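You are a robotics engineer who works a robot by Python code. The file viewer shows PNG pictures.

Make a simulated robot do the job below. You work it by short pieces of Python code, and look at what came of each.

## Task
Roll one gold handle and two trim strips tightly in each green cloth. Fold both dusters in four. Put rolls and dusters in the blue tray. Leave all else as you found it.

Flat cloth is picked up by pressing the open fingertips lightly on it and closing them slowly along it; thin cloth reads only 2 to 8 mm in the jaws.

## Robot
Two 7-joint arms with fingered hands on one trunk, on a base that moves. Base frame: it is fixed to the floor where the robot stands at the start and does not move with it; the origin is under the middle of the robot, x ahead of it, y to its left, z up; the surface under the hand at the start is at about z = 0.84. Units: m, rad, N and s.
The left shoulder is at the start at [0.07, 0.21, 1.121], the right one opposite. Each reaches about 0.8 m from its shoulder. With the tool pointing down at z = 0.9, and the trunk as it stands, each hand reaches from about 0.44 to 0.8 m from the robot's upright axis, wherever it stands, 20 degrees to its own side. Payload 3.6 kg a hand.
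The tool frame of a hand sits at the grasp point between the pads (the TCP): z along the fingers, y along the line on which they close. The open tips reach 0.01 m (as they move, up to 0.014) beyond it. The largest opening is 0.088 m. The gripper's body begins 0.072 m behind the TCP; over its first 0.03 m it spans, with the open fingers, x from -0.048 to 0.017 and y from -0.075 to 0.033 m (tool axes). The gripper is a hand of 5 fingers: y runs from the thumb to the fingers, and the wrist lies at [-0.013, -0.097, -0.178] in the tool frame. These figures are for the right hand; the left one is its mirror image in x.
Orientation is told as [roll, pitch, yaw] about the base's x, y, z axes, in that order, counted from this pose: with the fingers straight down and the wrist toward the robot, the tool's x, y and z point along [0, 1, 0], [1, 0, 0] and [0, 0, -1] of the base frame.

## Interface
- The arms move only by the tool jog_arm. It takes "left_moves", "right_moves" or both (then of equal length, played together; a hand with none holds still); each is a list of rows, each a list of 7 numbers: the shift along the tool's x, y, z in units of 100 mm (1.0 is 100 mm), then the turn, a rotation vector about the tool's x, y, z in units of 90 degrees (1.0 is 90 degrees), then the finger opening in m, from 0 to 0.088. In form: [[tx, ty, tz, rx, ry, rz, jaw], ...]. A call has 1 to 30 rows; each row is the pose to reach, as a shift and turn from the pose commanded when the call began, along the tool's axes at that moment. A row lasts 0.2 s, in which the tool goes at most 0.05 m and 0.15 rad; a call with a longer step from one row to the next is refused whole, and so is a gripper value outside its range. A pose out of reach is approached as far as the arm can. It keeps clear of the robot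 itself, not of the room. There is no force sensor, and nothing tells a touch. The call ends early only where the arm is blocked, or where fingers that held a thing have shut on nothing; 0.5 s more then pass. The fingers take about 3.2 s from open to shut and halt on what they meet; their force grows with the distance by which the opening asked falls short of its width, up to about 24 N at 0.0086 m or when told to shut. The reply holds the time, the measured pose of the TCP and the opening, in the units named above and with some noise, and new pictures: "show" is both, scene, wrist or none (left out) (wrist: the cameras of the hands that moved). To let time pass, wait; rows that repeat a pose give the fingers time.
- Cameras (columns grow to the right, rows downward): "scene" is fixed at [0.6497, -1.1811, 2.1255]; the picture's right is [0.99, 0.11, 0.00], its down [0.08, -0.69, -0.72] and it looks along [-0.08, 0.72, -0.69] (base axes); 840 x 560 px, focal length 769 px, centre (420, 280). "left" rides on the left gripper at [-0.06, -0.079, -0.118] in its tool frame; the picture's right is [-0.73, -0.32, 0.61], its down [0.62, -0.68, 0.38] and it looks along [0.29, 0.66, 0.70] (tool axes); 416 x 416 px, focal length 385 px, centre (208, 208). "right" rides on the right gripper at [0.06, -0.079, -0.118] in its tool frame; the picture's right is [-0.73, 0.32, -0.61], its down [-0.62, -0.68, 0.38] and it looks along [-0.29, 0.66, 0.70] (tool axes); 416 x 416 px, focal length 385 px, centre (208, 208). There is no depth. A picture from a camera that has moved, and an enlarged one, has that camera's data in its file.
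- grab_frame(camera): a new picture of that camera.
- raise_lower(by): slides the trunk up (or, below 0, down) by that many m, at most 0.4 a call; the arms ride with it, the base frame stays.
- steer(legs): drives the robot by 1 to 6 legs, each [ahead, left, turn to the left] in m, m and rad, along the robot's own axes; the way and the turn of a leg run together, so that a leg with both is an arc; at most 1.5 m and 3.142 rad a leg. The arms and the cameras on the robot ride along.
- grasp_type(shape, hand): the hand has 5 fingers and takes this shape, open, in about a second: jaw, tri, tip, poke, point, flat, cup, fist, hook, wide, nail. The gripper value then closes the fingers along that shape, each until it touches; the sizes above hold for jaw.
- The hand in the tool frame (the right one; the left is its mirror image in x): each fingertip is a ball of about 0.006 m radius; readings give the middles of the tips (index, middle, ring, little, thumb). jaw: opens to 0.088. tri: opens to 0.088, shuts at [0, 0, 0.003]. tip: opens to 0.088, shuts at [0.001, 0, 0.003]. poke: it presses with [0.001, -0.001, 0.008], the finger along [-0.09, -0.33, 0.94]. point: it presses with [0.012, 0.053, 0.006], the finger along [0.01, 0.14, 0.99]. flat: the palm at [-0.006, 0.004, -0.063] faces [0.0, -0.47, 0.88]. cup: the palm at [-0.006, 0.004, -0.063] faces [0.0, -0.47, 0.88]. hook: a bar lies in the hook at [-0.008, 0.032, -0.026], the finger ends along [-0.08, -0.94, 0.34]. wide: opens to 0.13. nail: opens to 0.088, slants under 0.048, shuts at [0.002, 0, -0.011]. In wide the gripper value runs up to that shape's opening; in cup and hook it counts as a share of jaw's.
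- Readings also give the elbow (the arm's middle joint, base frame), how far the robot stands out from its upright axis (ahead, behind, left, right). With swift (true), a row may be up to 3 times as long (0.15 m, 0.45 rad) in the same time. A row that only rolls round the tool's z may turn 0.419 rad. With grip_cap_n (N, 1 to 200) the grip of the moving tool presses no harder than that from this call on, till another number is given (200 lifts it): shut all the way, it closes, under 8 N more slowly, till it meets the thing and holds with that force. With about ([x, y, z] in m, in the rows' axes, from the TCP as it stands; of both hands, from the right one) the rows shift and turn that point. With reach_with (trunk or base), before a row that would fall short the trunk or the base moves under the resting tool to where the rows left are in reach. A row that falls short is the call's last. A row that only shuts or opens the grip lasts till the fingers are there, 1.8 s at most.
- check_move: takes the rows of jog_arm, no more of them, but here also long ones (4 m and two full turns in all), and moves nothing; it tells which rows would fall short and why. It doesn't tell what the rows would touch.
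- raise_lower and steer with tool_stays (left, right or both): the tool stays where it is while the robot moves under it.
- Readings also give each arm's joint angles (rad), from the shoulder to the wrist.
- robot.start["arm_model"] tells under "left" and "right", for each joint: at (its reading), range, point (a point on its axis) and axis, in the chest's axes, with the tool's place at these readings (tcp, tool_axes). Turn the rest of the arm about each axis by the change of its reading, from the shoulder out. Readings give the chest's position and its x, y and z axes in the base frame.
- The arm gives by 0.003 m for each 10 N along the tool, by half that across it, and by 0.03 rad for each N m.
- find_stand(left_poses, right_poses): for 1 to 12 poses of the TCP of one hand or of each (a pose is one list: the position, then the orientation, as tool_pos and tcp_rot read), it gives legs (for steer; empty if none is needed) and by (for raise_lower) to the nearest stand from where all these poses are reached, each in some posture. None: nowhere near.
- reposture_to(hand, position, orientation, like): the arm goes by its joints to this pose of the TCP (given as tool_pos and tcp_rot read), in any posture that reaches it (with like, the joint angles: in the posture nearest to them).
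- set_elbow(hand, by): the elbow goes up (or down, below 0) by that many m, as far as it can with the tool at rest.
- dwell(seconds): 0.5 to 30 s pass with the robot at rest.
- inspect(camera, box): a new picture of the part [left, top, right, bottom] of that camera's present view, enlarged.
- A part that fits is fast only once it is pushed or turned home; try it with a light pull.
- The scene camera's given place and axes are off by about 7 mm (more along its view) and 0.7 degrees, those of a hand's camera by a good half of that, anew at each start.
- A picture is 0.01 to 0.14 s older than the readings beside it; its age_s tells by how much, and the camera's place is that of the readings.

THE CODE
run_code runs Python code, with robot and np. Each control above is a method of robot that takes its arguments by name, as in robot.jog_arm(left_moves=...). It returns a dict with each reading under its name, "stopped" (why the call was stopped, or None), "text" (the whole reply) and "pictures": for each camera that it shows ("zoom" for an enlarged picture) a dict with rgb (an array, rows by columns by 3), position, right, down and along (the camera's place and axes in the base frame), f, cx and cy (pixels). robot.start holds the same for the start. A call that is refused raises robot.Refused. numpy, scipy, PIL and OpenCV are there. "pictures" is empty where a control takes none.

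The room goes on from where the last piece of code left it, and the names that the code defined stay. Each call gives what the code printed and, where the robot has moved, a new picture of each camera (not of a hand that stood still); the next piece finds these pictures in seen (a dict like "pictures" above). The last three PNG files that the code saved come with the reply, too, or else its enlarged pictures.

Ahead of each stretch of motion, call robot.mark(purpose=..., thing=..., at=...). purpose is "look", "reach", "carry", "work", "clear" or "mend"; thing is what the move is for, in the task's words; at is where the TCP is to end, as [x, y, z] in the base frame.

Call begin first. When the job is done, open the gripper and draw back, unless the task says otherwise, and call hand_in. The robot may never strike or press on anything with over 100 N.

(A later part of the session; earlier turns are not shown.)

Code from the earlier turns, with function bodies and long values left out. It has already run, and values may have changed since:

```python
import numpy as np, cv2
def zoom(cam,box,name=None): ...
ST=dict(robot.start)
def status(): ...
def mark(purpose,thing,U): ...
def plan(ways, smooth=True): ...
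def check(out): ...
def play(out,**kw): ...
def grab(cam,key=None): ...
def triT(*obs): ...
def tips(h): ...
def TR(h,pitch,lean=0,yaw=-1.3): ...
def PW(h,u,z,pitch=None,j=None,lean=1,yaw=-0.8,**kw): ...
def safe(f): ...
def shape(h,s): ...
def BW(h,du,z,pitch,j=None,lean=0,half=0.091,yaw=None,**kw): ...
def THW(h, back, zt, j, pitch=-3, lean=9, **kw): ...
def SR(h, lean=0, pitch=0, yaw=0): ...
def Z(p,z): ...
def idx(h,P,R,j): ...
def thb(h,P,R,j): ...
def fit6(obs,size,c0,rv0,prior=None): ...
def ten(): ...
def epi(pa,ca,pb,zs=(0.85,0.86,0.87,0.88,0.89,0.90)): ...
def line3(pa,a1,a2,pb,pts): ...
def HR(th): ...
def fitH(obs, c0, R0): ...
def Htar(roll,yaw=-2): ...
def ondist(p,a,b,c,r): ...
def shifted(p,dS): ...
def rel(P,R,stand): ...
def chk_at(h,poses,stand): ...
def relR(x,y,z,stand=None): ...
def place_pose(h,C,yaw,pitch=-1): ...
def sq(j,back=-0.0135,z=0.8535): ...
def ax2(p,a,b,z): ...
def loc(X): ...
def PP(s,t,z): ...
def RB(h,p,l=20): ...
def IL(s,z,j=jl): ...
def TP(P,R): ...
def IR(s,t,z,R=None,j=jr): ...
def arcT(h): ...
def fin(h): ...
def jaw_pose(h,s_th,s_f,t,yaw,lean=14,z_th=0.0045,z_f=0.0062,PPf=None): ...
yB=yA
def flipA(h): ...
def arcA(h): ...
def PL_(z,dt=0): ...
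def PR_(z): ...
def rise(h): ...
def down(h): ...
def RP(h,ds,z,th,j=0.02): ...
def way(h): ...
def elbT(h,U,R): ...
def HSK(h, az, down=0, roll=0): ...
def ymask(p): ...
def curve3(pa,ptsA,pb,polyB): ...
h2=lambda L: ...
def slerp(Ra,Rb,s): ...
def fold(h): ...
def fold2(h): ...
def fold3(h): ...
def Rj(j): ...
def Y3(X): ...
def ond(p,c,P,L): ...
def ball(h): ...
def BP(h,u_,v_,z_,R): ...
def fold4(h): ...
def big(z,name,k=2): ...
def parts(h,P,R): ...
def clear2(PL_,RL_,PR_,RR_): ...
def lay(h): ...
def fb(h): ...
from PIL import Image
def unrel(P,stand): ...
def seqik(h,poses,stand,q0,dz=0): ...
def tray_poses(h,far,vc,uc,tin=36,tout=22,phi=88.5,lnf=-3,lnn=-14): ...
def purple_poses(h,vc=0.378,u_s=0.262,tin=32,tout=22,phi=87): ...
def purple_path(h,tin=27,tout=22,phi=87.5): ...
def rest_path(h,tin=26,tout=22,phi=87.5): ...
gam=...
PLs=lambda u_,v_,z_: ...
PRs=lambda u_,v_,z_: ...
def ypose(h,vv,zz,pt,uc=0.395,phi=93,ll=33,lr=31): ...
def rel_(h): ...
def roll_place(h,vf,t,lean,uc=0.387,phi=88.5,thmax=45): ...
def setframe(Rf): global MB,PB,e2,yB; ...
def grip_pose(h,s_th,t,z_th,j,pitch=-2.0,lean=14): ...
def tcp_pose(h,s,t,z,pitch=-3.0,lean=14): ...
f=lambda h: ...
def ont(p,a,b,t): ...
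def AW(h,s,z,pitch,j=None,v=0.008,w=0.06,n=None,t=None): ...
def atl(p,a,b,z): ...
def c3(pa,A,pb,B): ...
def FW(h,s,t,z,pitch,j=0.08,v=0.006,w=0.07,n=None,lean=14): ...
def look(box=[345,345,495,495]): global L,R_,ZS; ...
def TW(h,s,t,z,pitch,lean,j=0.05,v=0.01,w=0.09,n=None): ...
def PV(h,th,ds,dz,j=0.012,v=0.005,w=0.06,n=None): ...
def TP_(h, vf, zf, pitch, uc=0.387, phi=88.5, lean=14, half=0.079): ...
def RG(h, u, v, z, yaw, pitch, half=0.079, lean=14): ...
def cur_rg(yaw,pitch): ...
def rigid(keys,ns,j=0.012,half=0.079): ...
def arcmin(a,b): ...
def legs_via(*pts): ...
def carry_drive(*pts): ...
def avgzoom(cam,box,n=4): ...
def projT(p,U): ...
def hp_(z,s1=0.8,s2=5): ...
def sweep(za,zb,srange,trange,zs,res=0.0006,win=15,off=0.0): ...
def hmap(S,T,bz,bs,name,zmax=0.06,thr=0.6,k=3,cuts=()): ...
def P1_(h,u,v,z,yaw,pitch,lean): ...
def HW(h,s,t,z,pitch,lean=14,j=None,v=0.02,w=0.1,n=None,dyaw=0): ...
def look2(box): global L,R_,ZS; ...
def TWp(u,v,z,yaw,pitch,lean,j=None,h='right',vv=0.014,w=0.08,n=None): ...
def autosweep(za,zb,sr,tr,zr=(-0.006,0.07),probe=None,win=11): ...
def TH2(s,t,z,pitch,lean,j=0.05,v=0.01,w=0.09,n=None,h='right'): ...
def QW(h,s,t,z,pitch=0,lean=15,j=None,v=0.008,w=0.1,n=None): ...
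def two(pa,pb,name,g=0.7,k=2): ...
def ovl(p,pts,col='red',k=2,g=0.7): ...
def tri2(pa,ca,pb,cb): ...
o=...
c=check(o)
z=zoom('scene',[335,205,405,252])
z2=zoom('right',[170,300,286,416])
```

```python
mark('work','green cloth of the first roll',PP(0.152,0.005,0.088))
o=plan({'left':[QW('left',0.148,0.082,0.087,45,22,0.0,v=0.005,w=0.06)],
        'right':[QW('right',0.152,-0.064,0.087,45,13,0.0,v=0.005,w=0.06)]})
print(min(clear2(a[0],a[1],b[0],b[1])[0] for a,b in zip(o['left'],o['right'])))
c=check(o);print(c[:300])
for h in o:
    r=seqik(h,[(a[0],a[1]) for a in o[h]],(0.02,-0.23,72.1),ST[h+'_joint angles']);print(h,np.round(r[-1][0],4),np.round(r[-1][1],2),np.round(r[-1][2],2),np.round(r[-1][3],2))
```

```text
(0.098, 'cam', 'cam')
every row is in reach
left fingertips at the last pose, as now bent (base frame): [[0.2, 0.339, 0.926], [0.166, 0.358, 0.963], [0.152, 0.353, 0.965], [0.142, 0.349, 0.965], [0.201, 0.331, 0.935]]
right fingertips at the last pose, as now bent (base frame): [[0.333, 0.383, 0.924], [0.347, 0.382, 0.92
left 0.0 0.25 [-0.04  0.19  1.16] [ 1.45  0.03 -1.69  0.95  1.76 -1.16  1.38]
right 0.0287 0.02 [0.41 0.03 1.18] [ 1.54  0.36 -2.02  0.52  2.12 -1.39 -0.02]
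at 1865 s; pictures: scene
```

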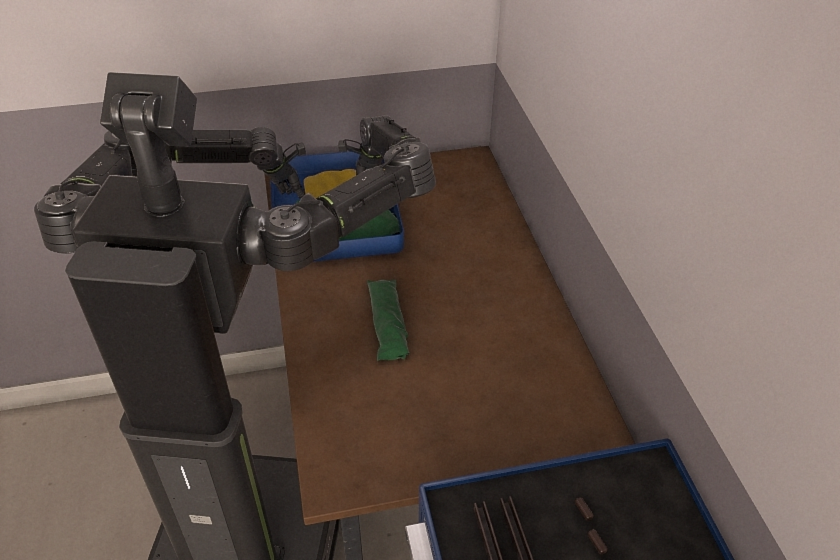

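```python
def camview(h,P,R,q):
    s=1 if h=='right' else -1
    o=P+R@[0.06*s,-0.079,-0.118]
    rt=np.array([-0.73,0.32*s,-0.61*s]);dn=np.array([-0.62*s,-0.68,0.38]);al=np.array([-0.29*s,0.66,0.70])
    X=R.T@(PP(*q)-o);return np.round([208+385*X@rt/(X@al),208+385*X@dn/(X@al)])
for pit in(30,36,45,52):
    print(pit,[camview('left',PP(0.148,0.082,0.087),TR('left',pit,22,yB),(0.035,t,0.012)) for t in(0.09,0.04,0,-0.05)],[camview('right',PP(0.152,-0.064,0.087),TR('right',pit,13,yB),(0.035,t,0.012)) for t in(-0.12,-0.06,0)])
```

```text
30 [array([303., 479.]), array([389., 439.]), array([457., 406.]), array([543., 366.])] [array([155., 509.]), array([ 56., 461.]), array([-51., 409.])]
36 [array([293., 453.]), array([373., 415.]), array([438., 385.]), array([519., 346.])] [array([161., 481.]), array([ 68., 435.]), array([-31., 385.])]
45 [array([279., 417.]), array([353., 382.]), array([412., 354.]), array([487., 318.])] [array([171., 442.]), array([ 86., 399.]), array([ -5., 352.])]
52 [array([268., 391.]), array([338., 358.]), array([395., 331.]), array([466., 298.])] [array([179., 415.]), array([ 99., 373.]), array([ 13., 328.])]
at 1865 s; pictures: none, as the robot has not moved
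```

```python
o=plan({'left':[QW('left',0.149,0.082,0.087,48,22,0.0,v=0.005,w=0.06)],
        'right':[QW('right',0.153,-0.064,0.087,33,13,0.0,v=0.005,w=0.06)]})
print(min(clear2(a[0],a[1],b[0],b[1])[0] for a,b in zip(o['left'],o['right'])))
c=check(o);print(c[:30])
if c.startswith('every row'):
    ok=safe(lambda:play(o));status()
    pl=grab('left');pr=grab('right')
    pts2=[(s,t,0.010) for s in np.arange(0.0,0.101,0.02) for t in np.arange(-0.14,0.13,0.02)]
    a=ovl(pl,pts2);b=ovl(pr,pts2);c=Image.new('RGB',(a.width*2,a.height));c.paste(a,(0,0));c.paste(b,(a.width,0));c.save('a.png')
    z=zoom('scene',[300,180,420,262]);gam(z,'b.png',0.7,1)
```

```text
(0.098, 'cam', 'cam')
every row is in reach
left fin
t 1867.1 stopped None stand [ 0.02 -0.23] 72.1 chest z 1.2055
  left [0.2949 0.2577 0.9316] [ 86.7  47.8 -21.9] w 0.0015 err mm [0.2 0.3 0.1] 0.2 q [ 1.36  0.02 -1.5   0.89  1.63 -1.28  1.35] elb [-0.04  0.18  1.14]
  right [0.4405 0.2531 0.9313] [86.7 32.8 12.9] w 0.0028 err mm [-0.2  0.1 -0.2] 0.3 q [ 1.57  0.62 -1.87  1.    1.92 -1.22  0.17] elb [ 0.47 -0.03  1.2 ]
at 1867 s; pictures: scene, right, left, a.png, b.png
```

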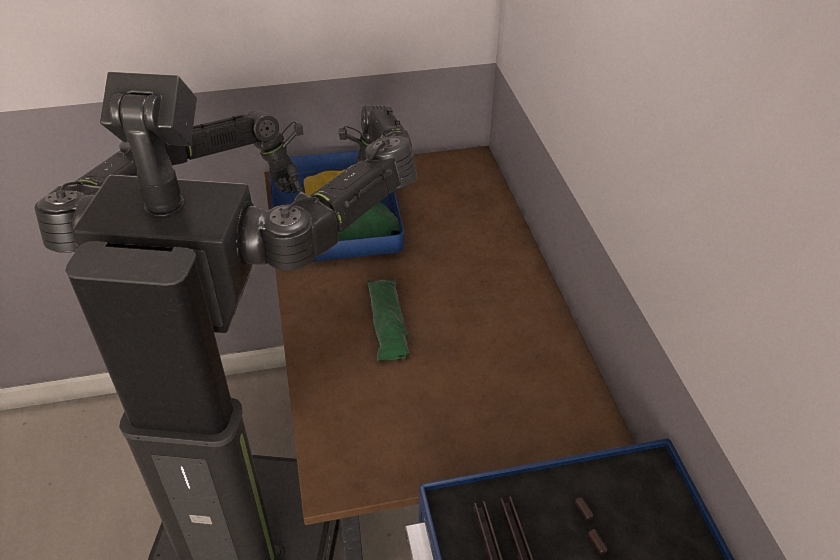

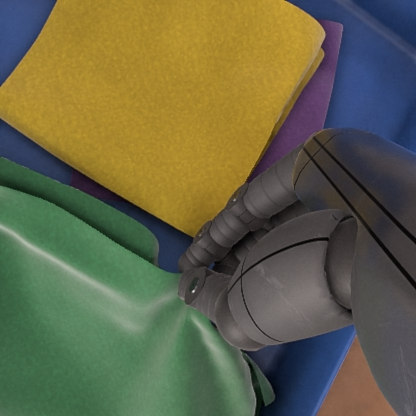

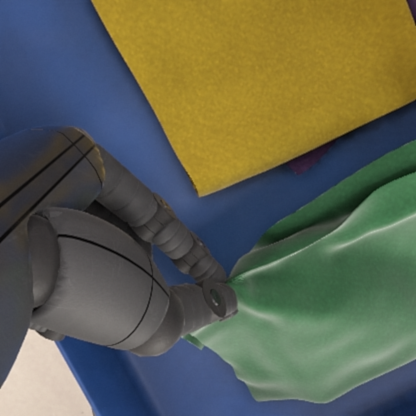

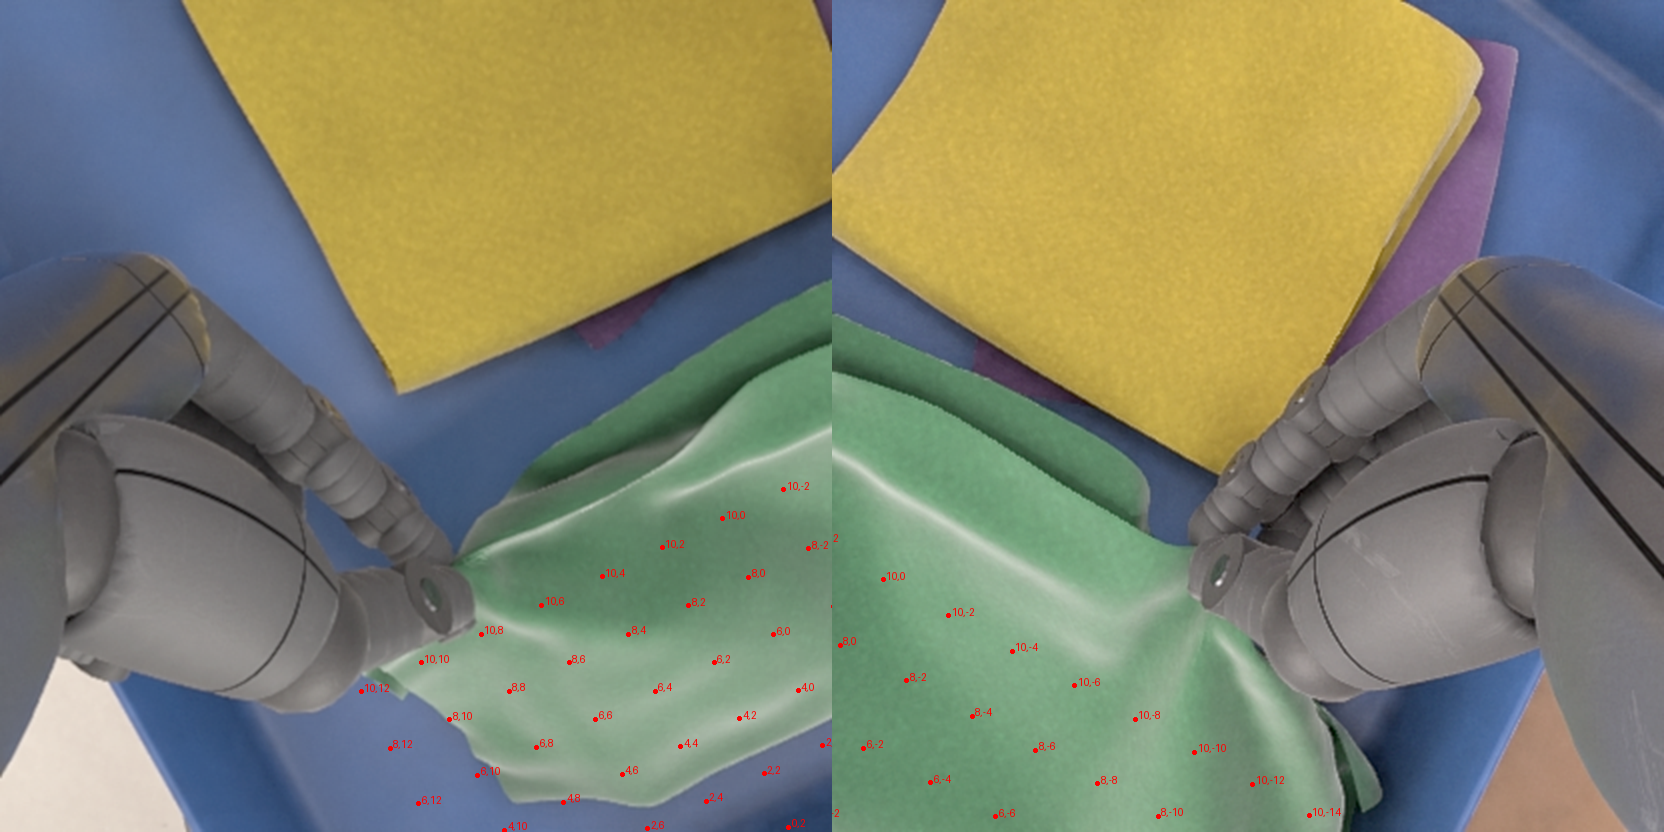

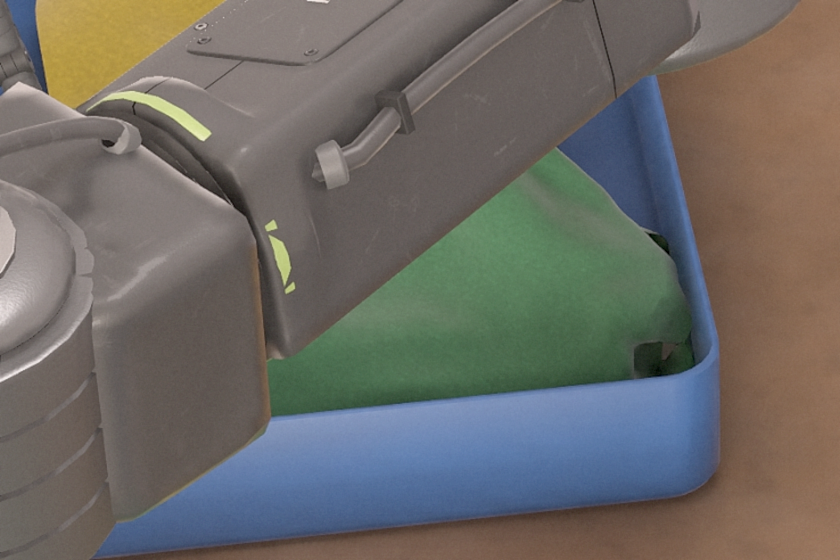

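```python
z=avgzoom('scene',[380,218,406,242],n=5);z['rgb']=z['g'].astype(np.uint8);gam(z,'b.png',0.5,1)
print(z['rgb'].shape,atl(z,300,320,0.02))
z2=zoom('left',[220,290,346,416]);gam(z2,'a.png',0.6,2)
```

```text
(560, 840, 3) [ 0.0532 -0.1152  0.02  ]
at 1867 s; pictures: b.png, a.png
```

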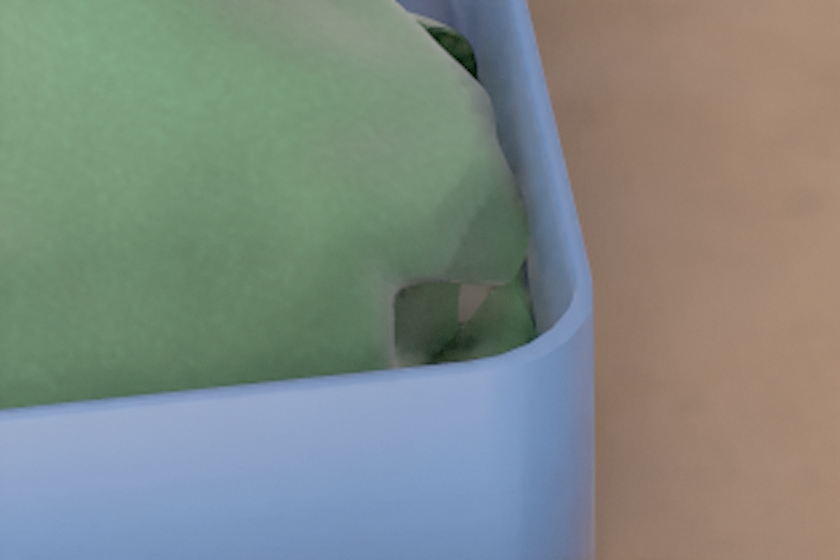

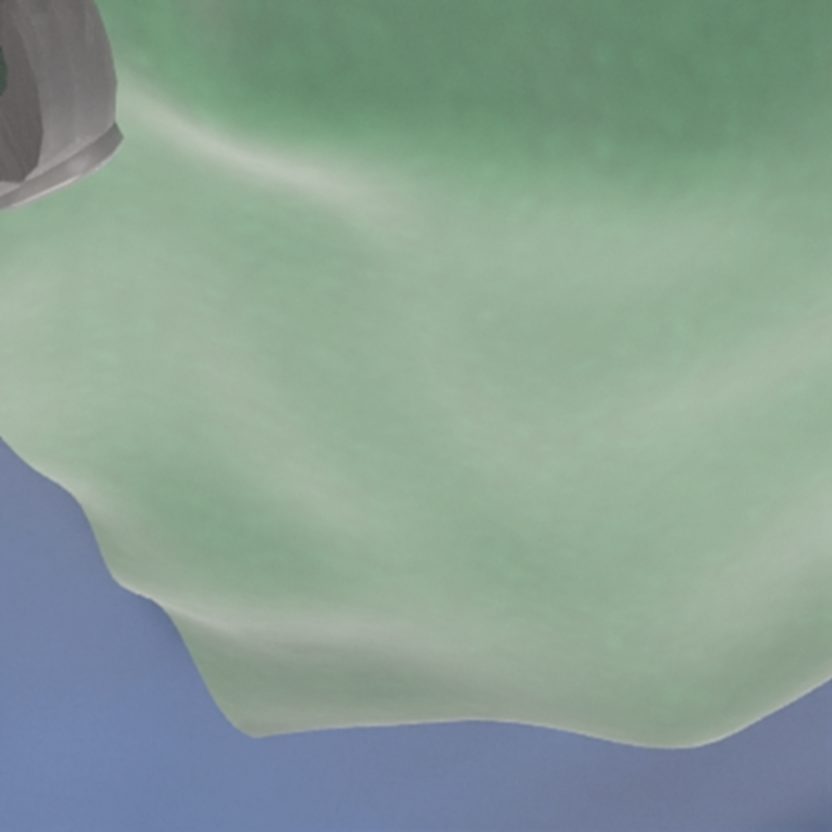

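```python
mark('work','green cloth of the first roll',PP(0.175,0.01,0.103))
o=plan({'left':[QW('left',0.172,0.084,0.103,50,22,0.0,v=0.004,w=0.06)],
        'right':[QW('right',0.176,-0.063,0.103,24,13,0.0,v=0.004,w=0.06)]})
print(min(clear2(a[0],a[1],b[0],b[1])[0] for a,b in zip(o['left'],o['right'])))
for h in o:
    r=seqik(h,[(a[0],a[1]) for a in o[h]],(0.02,-0.23,72.1),ST[h+'_joint angles']);print(h,np.round(r[-1][0],4),np.round(r[-1][1],2),np.round(r[-1][2],2),np.round(r[-1][3],2))
c=check(o);print(c[:30])
if c.startswith('every row'):
    ok=safe(lambda:play(o));status()
    pl=grab('left');pr=grab('right')
    a=ovl(pl,pts2);b=ovl(pr,pts2);c=Image.new('RGB',(a.width*2,a.height));c.paste(a,(0,0));c.paste(b,(a.width,0));c.save('a.png')
    z=zoom('scene',[300,180,420,262]);gam(z,'b.png',0.7,1)
```

```text
(0.111, 'cam', 'cam')
left 0.0001 0.15 [-0.01  0.17  1.17] [ 1.47 -0.07 -1.72  0.64  1.96 -1.27  1.16]
right 0.0 0.28 [ 0.48 -0.03  1.19] [ 1.54  0.66 -1.75  1.05  1.81 -1.14  0.19]
every row is in reach
left fin
t 1869.9 stopped None stand [ 0.02 -0.23] 72.1 chest z 1.206
  left [0.2945 0.2807 0.947 ] [ 86.7  50.1 -21.8] w 0.0015 err mm [ 0.4  0.1 -0.5] 0.3 q [ 1.43 -0.07 -1.59  0.65  1.83 -1.31  1.18] elb [-0.02  0.17  1.16]
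  right [0.441  0.2762 0.9475] [87.  23.9 13.3] w 0.0028 err mm [0.  0.1 0. ] 0.3 q [ 1.59  0.67 -1.84  1.07  1.88 -1.1   0.18] elb [ 0.48 -0.04  1.2 ]
at 1870 s; pictures: scene, right, left, a.png, b.png
```

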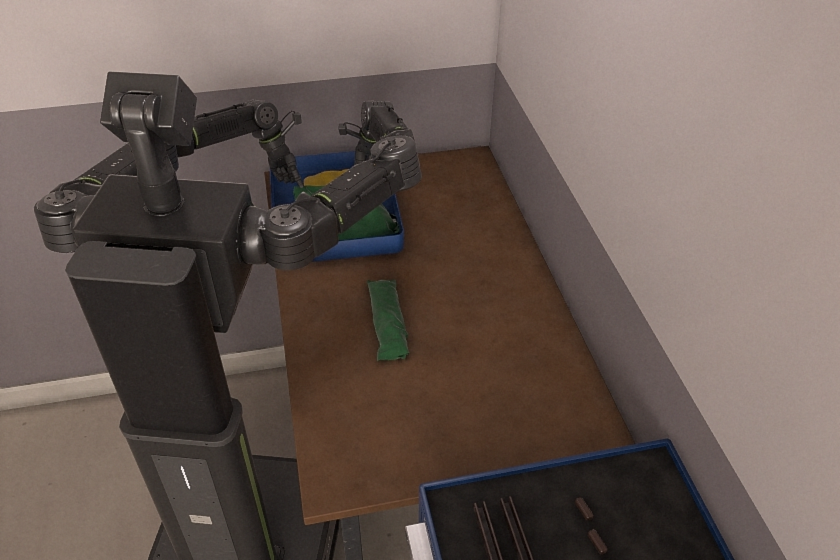

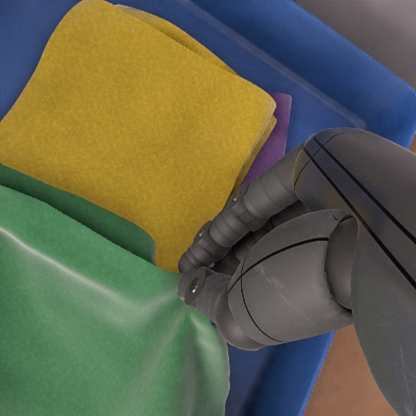

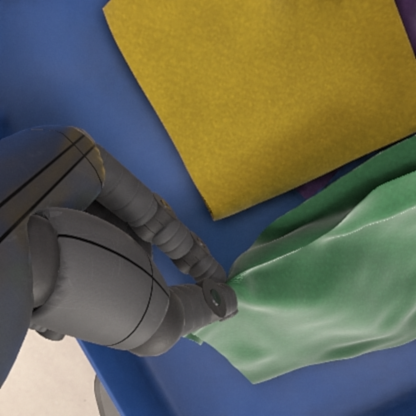

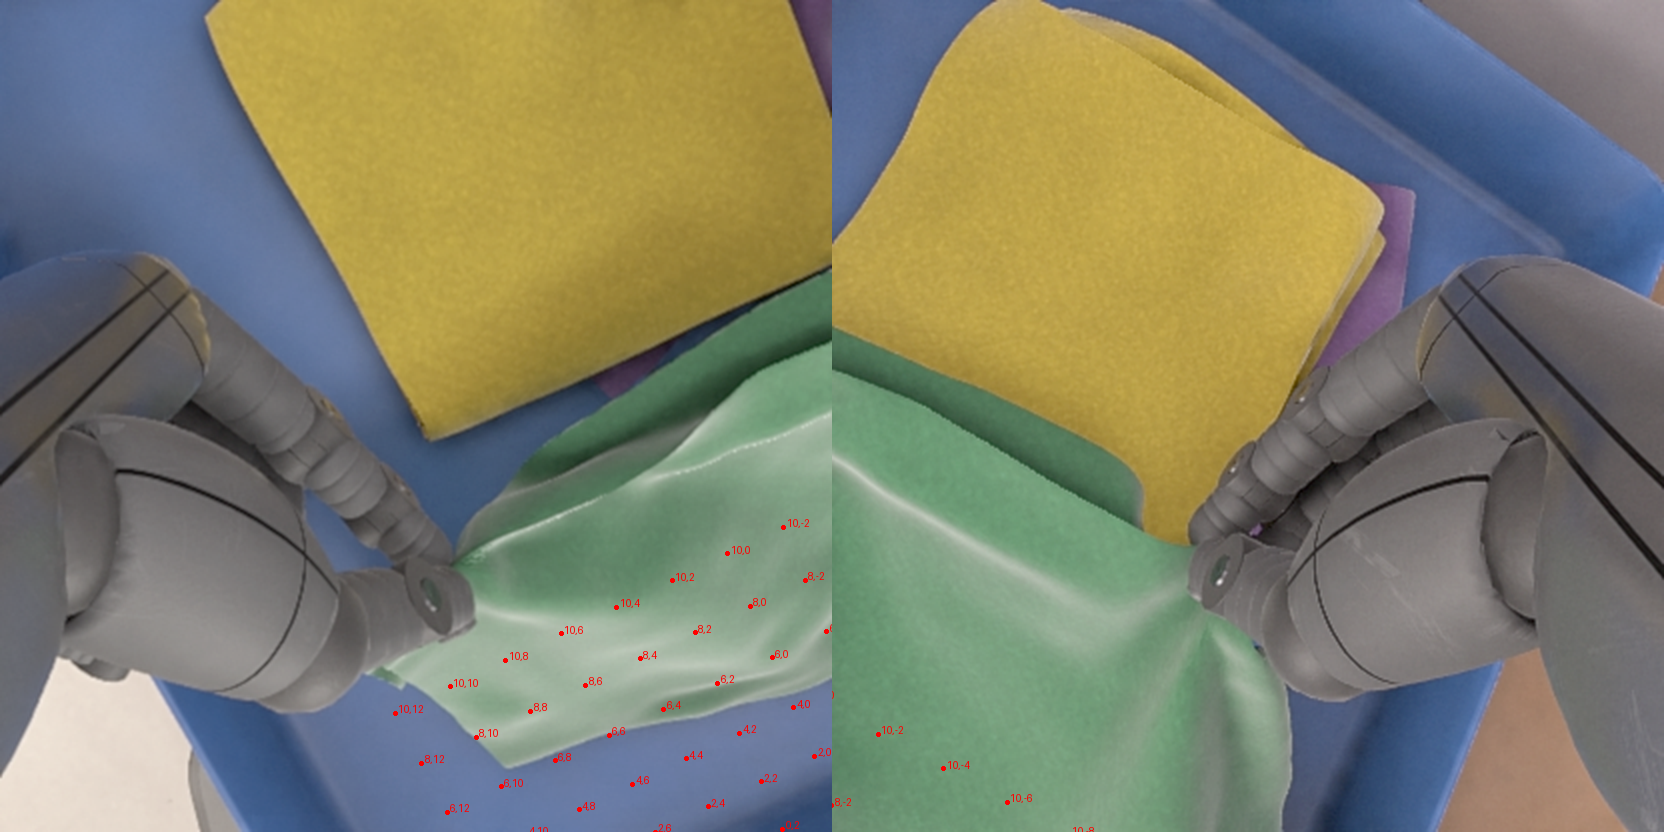

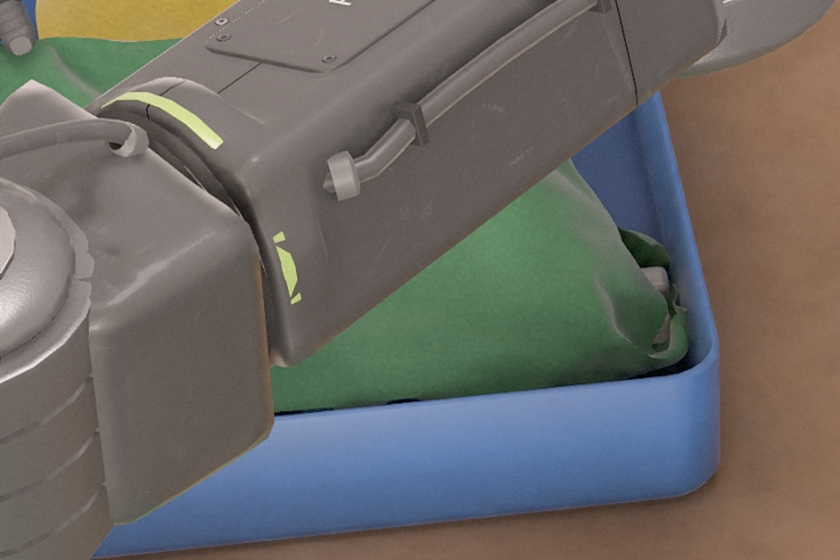

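```python
z=avgzoom('scene',[372,206,410,242],n=5);z['rgb']=z['g'].astype(np.uint8);gam(z,'b.png',0.5,1);zs=z
z2=zoom('right',[150,260,306,416]);gam(z2,'a.png',0.6,2)
```

```text
at 1870 s; pictures: b.png, a.png
```

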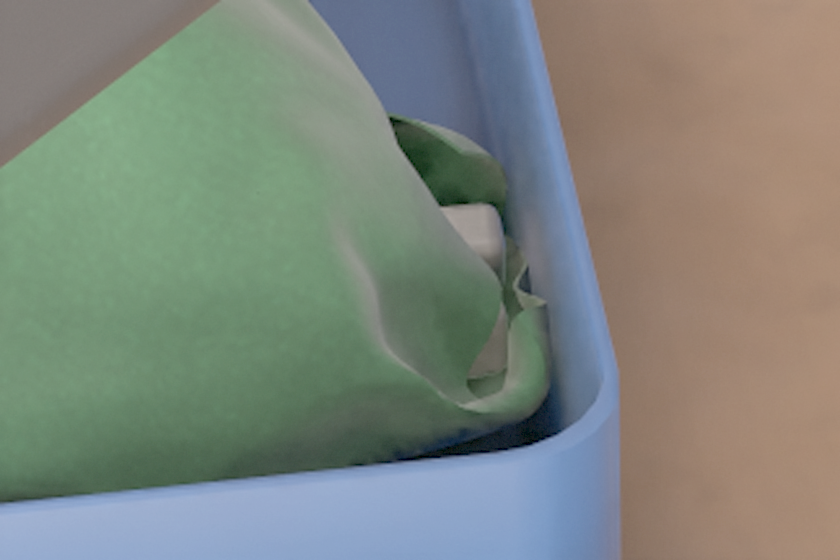

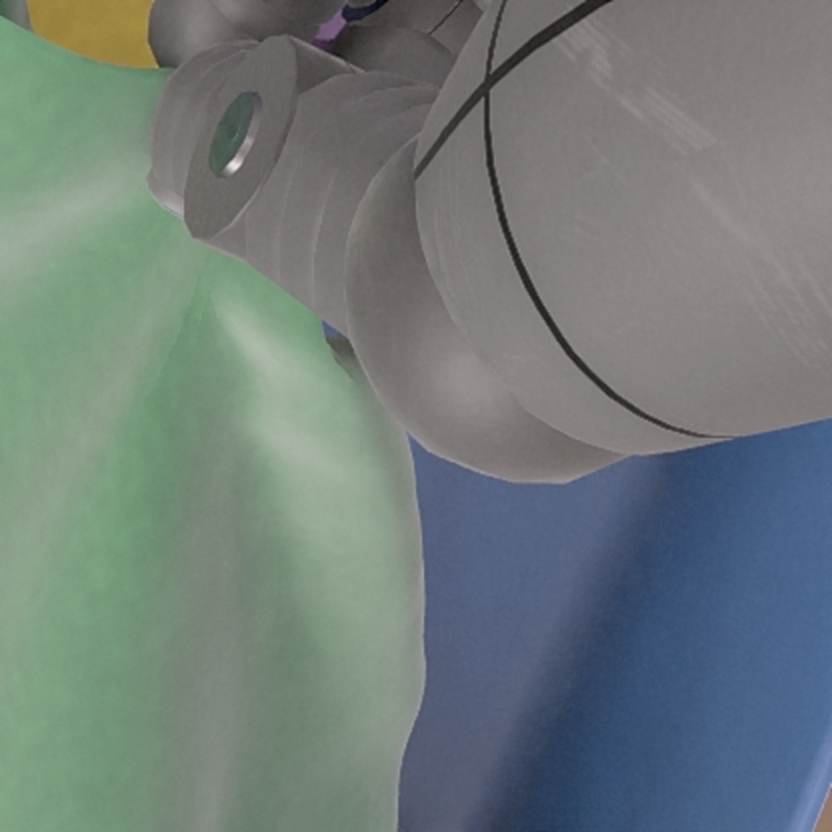

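```python
print(atl(zs,490,225,0.011),atl(zs,490,350,0.011),atl(zs,450,150,0.01))
mark('work','green cloth of the first roll',PP(0.194,0.012,0.046))
o=plan({'left':[QW('left',0.186,0.086,0.076,30,20,0.0,v=0.006,w=0.07),QW('left',0.194,0.090,0.044,14,18,0.0,v=0.006,w=0.07)],
        'right':[QW('right',0.188,-0.064,0.076,17,14,0.0,v=0.006,w=0.07),QW('right',0.195,-0.059,0.047,10,15,0.0,v=0.006,w=0.07)]})
print(min(clear2(a[0],a[1],b[0],b[1])[0] for a,b in zip(o['left'],o['right'])))
c=check(o);print(c[:30])
if c.startswith('every row'):
    ok=safe(lambda:play(o));status()
    pl=grab('left');pr=grab('right');two(pl,pr,'a.png')
    z=zoom('scene',[300,180,420,262]);gam(z,'b.png',0.7,1)
```

```text
[ 0.1077 -0.1484  0.011 ] [ 0.0755 -0.1439  0.011 ] [ 0.1297 -0.1446  0.01  ]
(0.101, 'cam', 'cam')
every row is in reach
left fin
t 1873.6 stopped None stand [ 0.02 -0.23] 72.1 chest z 1.2057
  left [0.2893 0.3027 0.888 ] [ 86.6  14.1 -17.9] w 0.0012 err mm [-0.  -0.1 -0.5] 0.2 q [ 1.51  0.05 -1.93  1.18  1.19 -0.92  1.76] elb [-0.05  0.19  1.18]
  right [0.4379 0.2954 0.8914] [86.7 10.2 15.2] w 0.0028 err mm [-0.3  0.1 -0.1] 0.3 q [ 1.46  0.73 -1.83  1.15  1.82 -0.73  0.17] elb [ 0.49 -0.05  1.17]
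at 1874 s; pictures: scene, right, left, a.png, b.png
```

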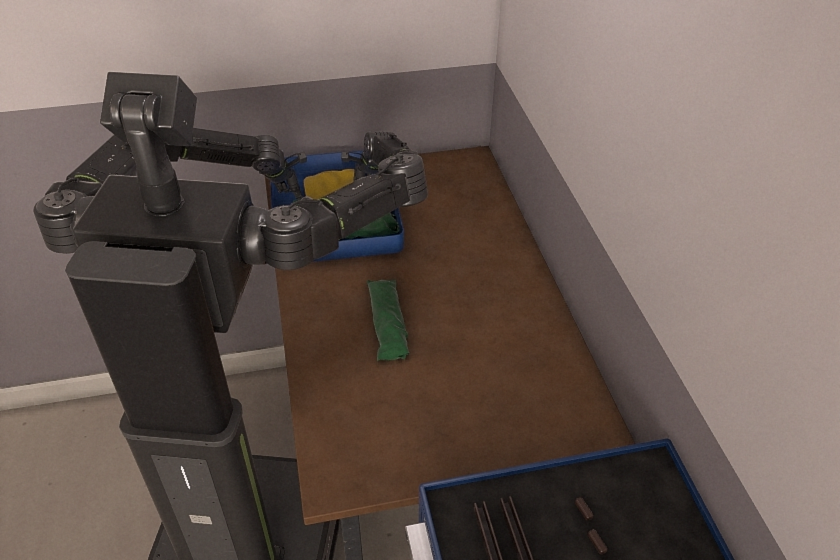

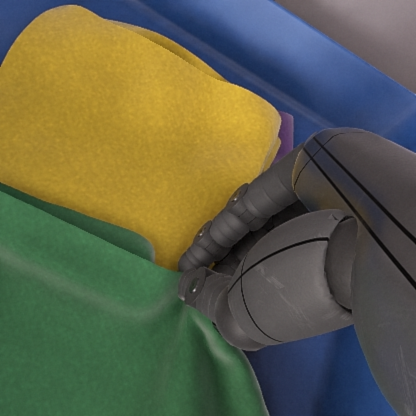

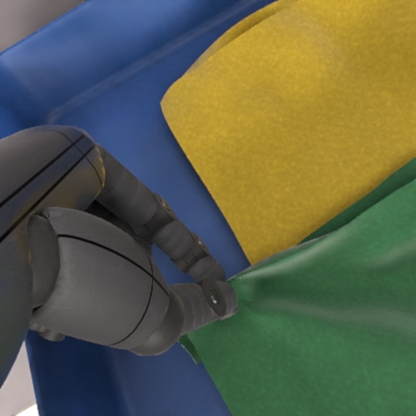

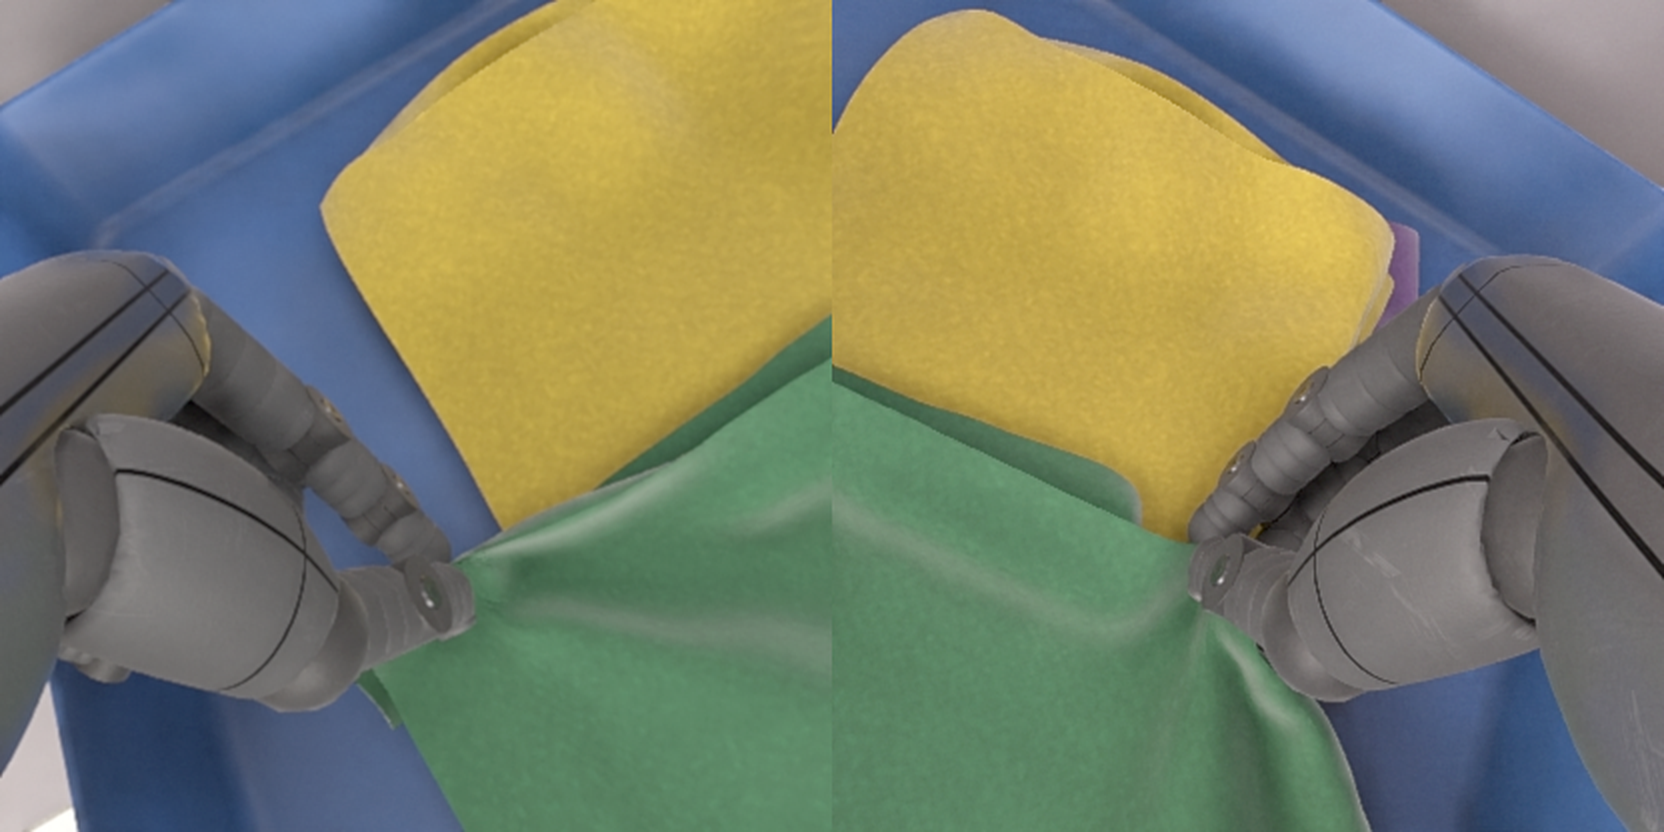

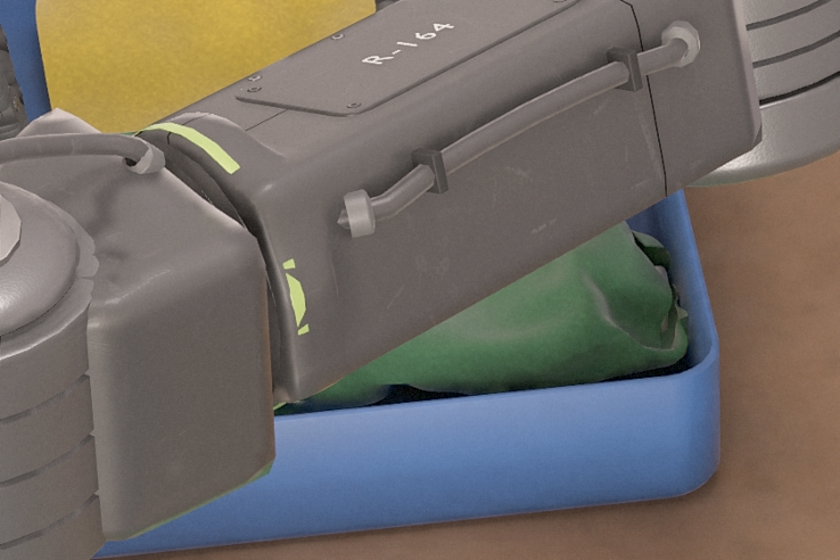

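```python
mark('clear','green cloth of the first roll',PP(0.10,0.01,0.15))
o=plan({'left':[QW('left',0.194,0.090,0.044,14,18,0.026,n=4),QW('left',0.190,0.090,0.075,16,17,0.035,v=0.012),QW('left',0.10,0.088,0.15,30,14,0.06,v=0.02)],
        'right':[QW('right',0.195,-0.059,0.047,10,15,0.026,n=4),QW('right',0.191,-0.060,0.078,14,15,0.035,v=0.012),QW('right',0.10,-0.068,0.15,30,14,0.06,v=0.02)]})
print(min(clear2(a[0],a[1],b[0],b[1])[0] for a,b in zip(o['left'],o['right'])))
c=check(o);print(c[:30])
if c.startswith('every row'):
    ok=safe(lambda:play(o));shape('left','jaw');status()
    pl=grab('left');pr=grab('right');two(pl,pr,'a.png')
    za=avgzoom('left',[116,116,416,416]);zb=avgzoom('right',[0,116,300,416])
    S,T,bz,bs=autosweep(za,zb,(0.02,0.23),(-0.15,0.13),zr=(-0.006,0.06),probe=((0.06,0.17),(-0.04,0.06)))
    hmap(S,T,bz,bs,'h.png',cuts=(0.08,0.05,0.01,-0.03,-0.07),thr=0.55,zmax=0.05,k=2)
```

```text
(0.097, 'cam', 'cam')
every row is in reach
left fin
left jaw 0.0859 [[-0.0047, 0.0491, 0.0019], [0.0091, 0.0456, 0.0035], [0.0228, 0.0468, 0.001], [0.0366, 0.0411, -0.0129], [-0.0005, -0.0501, 0.0011]]
t 1878.6 stopped None stand [ 0.02 -0.23] 72.1 chest z 1.2048
  left [0.2856 0.2089 0.9944] [ 86.6  30.  -14.1] w 0.0859 err mm [-0.3 -0.  -0.1] 0.1 q [ 1.67  0.09 -1.75  1.4   1.56 -1.22  1.72] elb [-0.06  0.19  1.23]
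  right [0.4415 0.2001 0.9948] [86.5 30.1 13.9] w 0.058 err mm [-0.1  0.2  0.3] 0.2 q [ 1.75  0.88 -1.89  1.4   1.87 -1.24  0.34] elb [ 0.52 -0.09  1.23]
match [ 0.8795 -0.0012]
at 1879 s; pictures: scene, right, left, a.png, h.png
```

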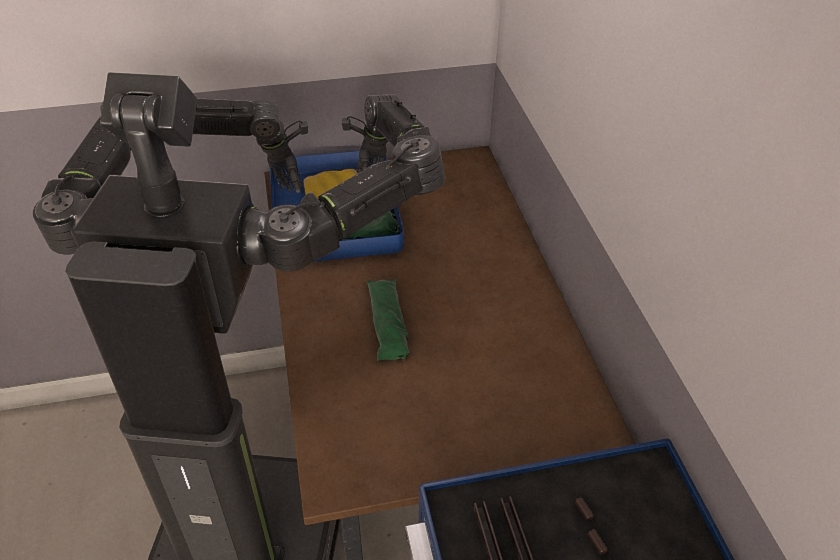

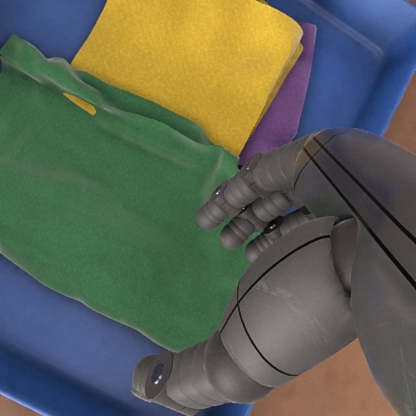

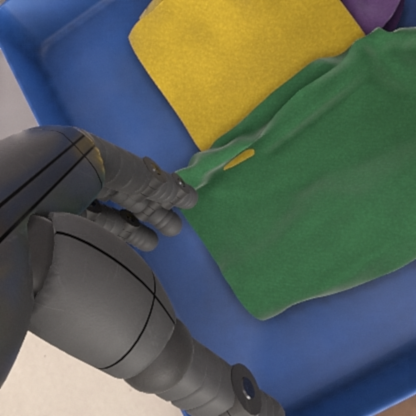

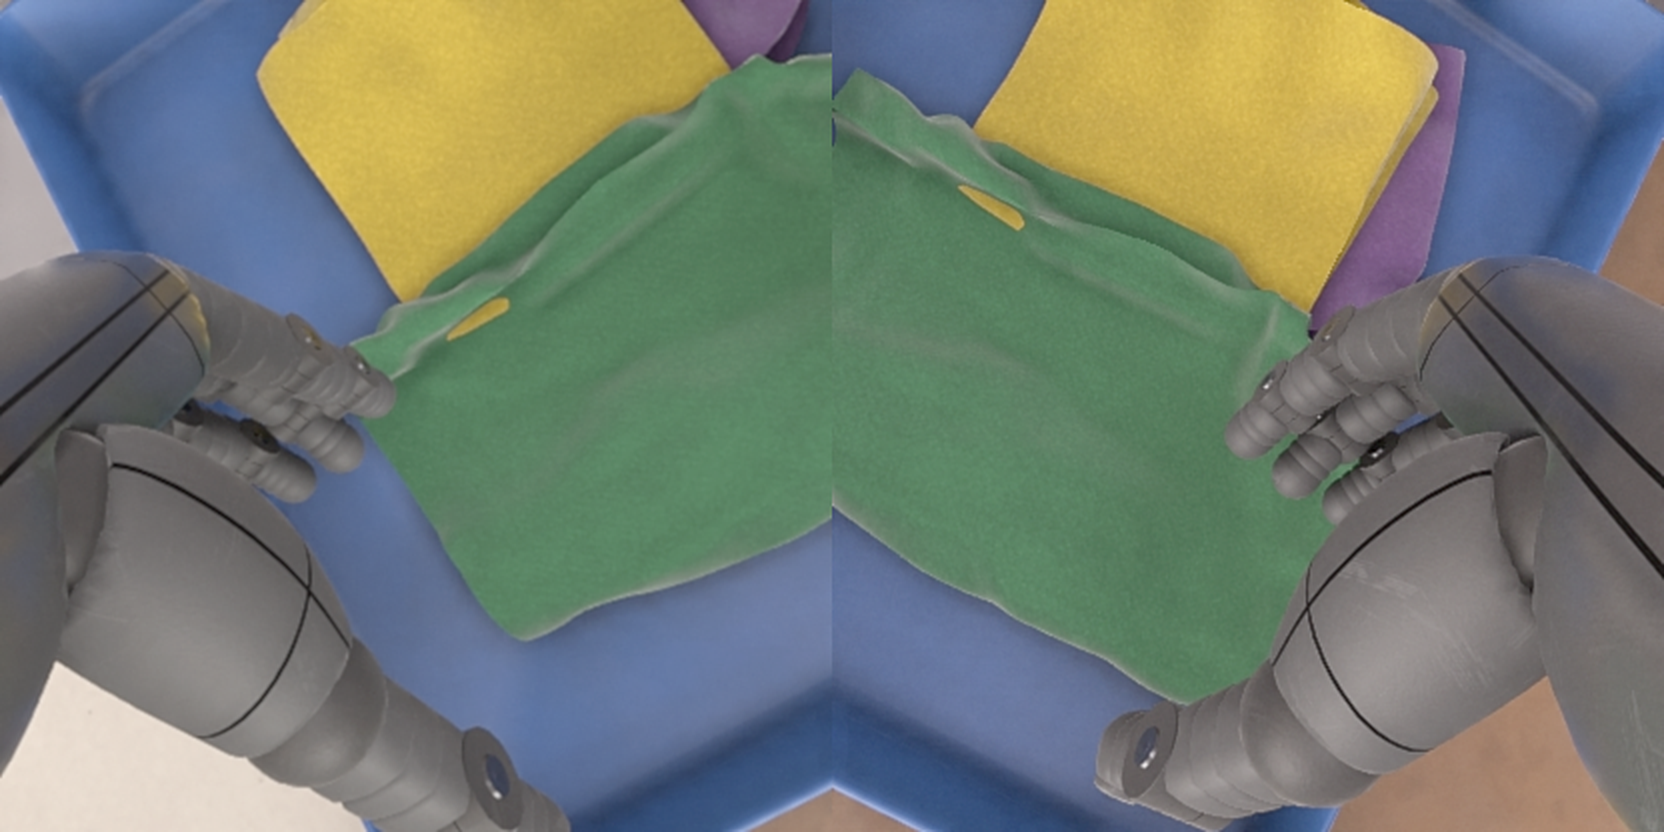

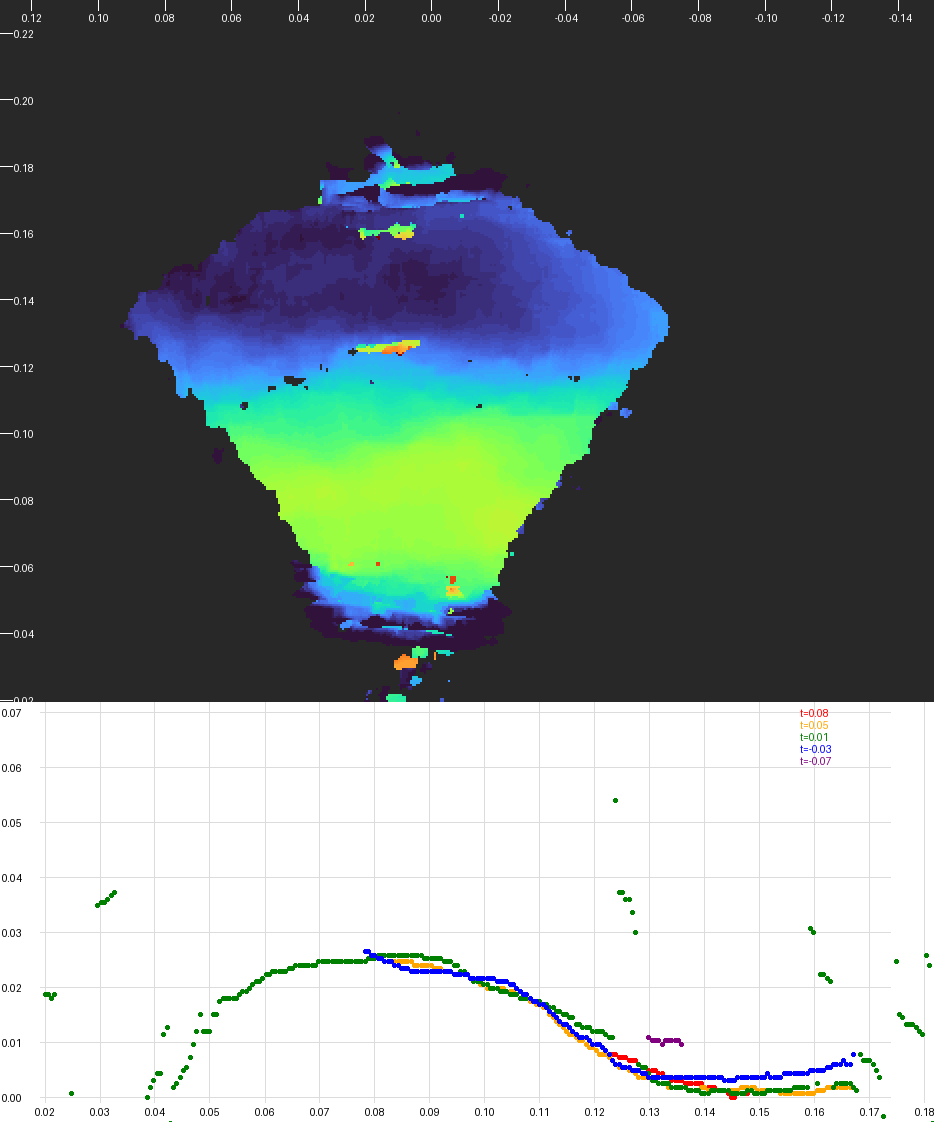

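```python
for c in [(262,320),(290,304),(320,295),(360,284),(400,268)]: print('L',atl(pl,*c,0.016))
for c in [(10,257),(50,288),(82,301),(135,328),(176,352)]: print('R',atl(pr,*c,0.016))
print('left edge',atl(pl,222,270,0.012),atl(pl,185,215,0.002))
print('sliver',loc(triT((pl,239,160),(pr,80,103))[0]))
z=zoom('left',[200,120,280,200]);gam(z,'a.png',0.7,2)
z=avgzoom('scene',[350,200,410,245],n=3);z['rgb']=z['g'].astype(np.uint8);gam(z,'b.png',0.55,1)
STAND=(0.02,-0.23,72.1)
def HWp(h,s,t,z,pitch,lean,toe): return PP(s,t,z),TR(h,pitch,lean,yB+(toe if h=='right' else -toe))
for lean,toe in((14,0),(14,5),(15,5),(14,7),(16,3)):
    a=HWp('left',0.085,0.048,0.008,-3,lean,toe);b=HWp('right',0.085,-0.087,0.008,-3,lean,toe)
    print(lean,toe,clear2(*a,*b)[0],[(np.round(r[0],4),np.round(r[1],2)) for h,x in(('left',a),('right',b)) for r in seqik(h,[x],STAND,ST[h+'_joint angles'])])
```

```text
L [0.0641 0.0945 0.016 ]
L [0.0644 0.0717 0.016 ]
L [0.06   0.0506 0.016 ]
L [0.0538 0.0236 0.016 ]
L [ 0.0505 -0.0043  0.016 ]
R [0.0544 0.0272 0.016 ]
R [ 0.0492 -0.0063  0.016 ]
R [ 0.0518 -0.0294  0.016 ]
R [ 0.053  -0.0709  0.016 ]
R [ 0.0521 -0.1053  0.016 ]
left edge [0.1086 0.1028 0.012 ] [0.1613 0.1089 0.002 ]
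sliver [0.1751 0.0499 0.0065]
14 0 (0.076, 'cam', 'cam') [(np.float64(0.0), np.float64(0.13)), (np.float64(0.0), np.float64(0.85))]
14 5 (0.091, 'cam', 'cam') [(np.float64(0.0), np.float64(0.17)), (np.float64(0.0), np.float64(0.89))]
15 5 (0.095, 'cam', 'cam') [(np.float64(0.0), np.float64(0.17)), (np.float64(0.0), np.float64(0.9))]
14 7 (0.097, 'cam', 'cam') [(np.float64(0.0), np.float64(0.18)), (np.float64(0.0), np.float64(0.91))]
16 3 (0.094, 'cam', 'cam') [(np.float64(0.0), np.float64(0.16)), (np.float64(0.0), np.float64(0.9))]
at 1879 s; pictures: a.png, b.png
```

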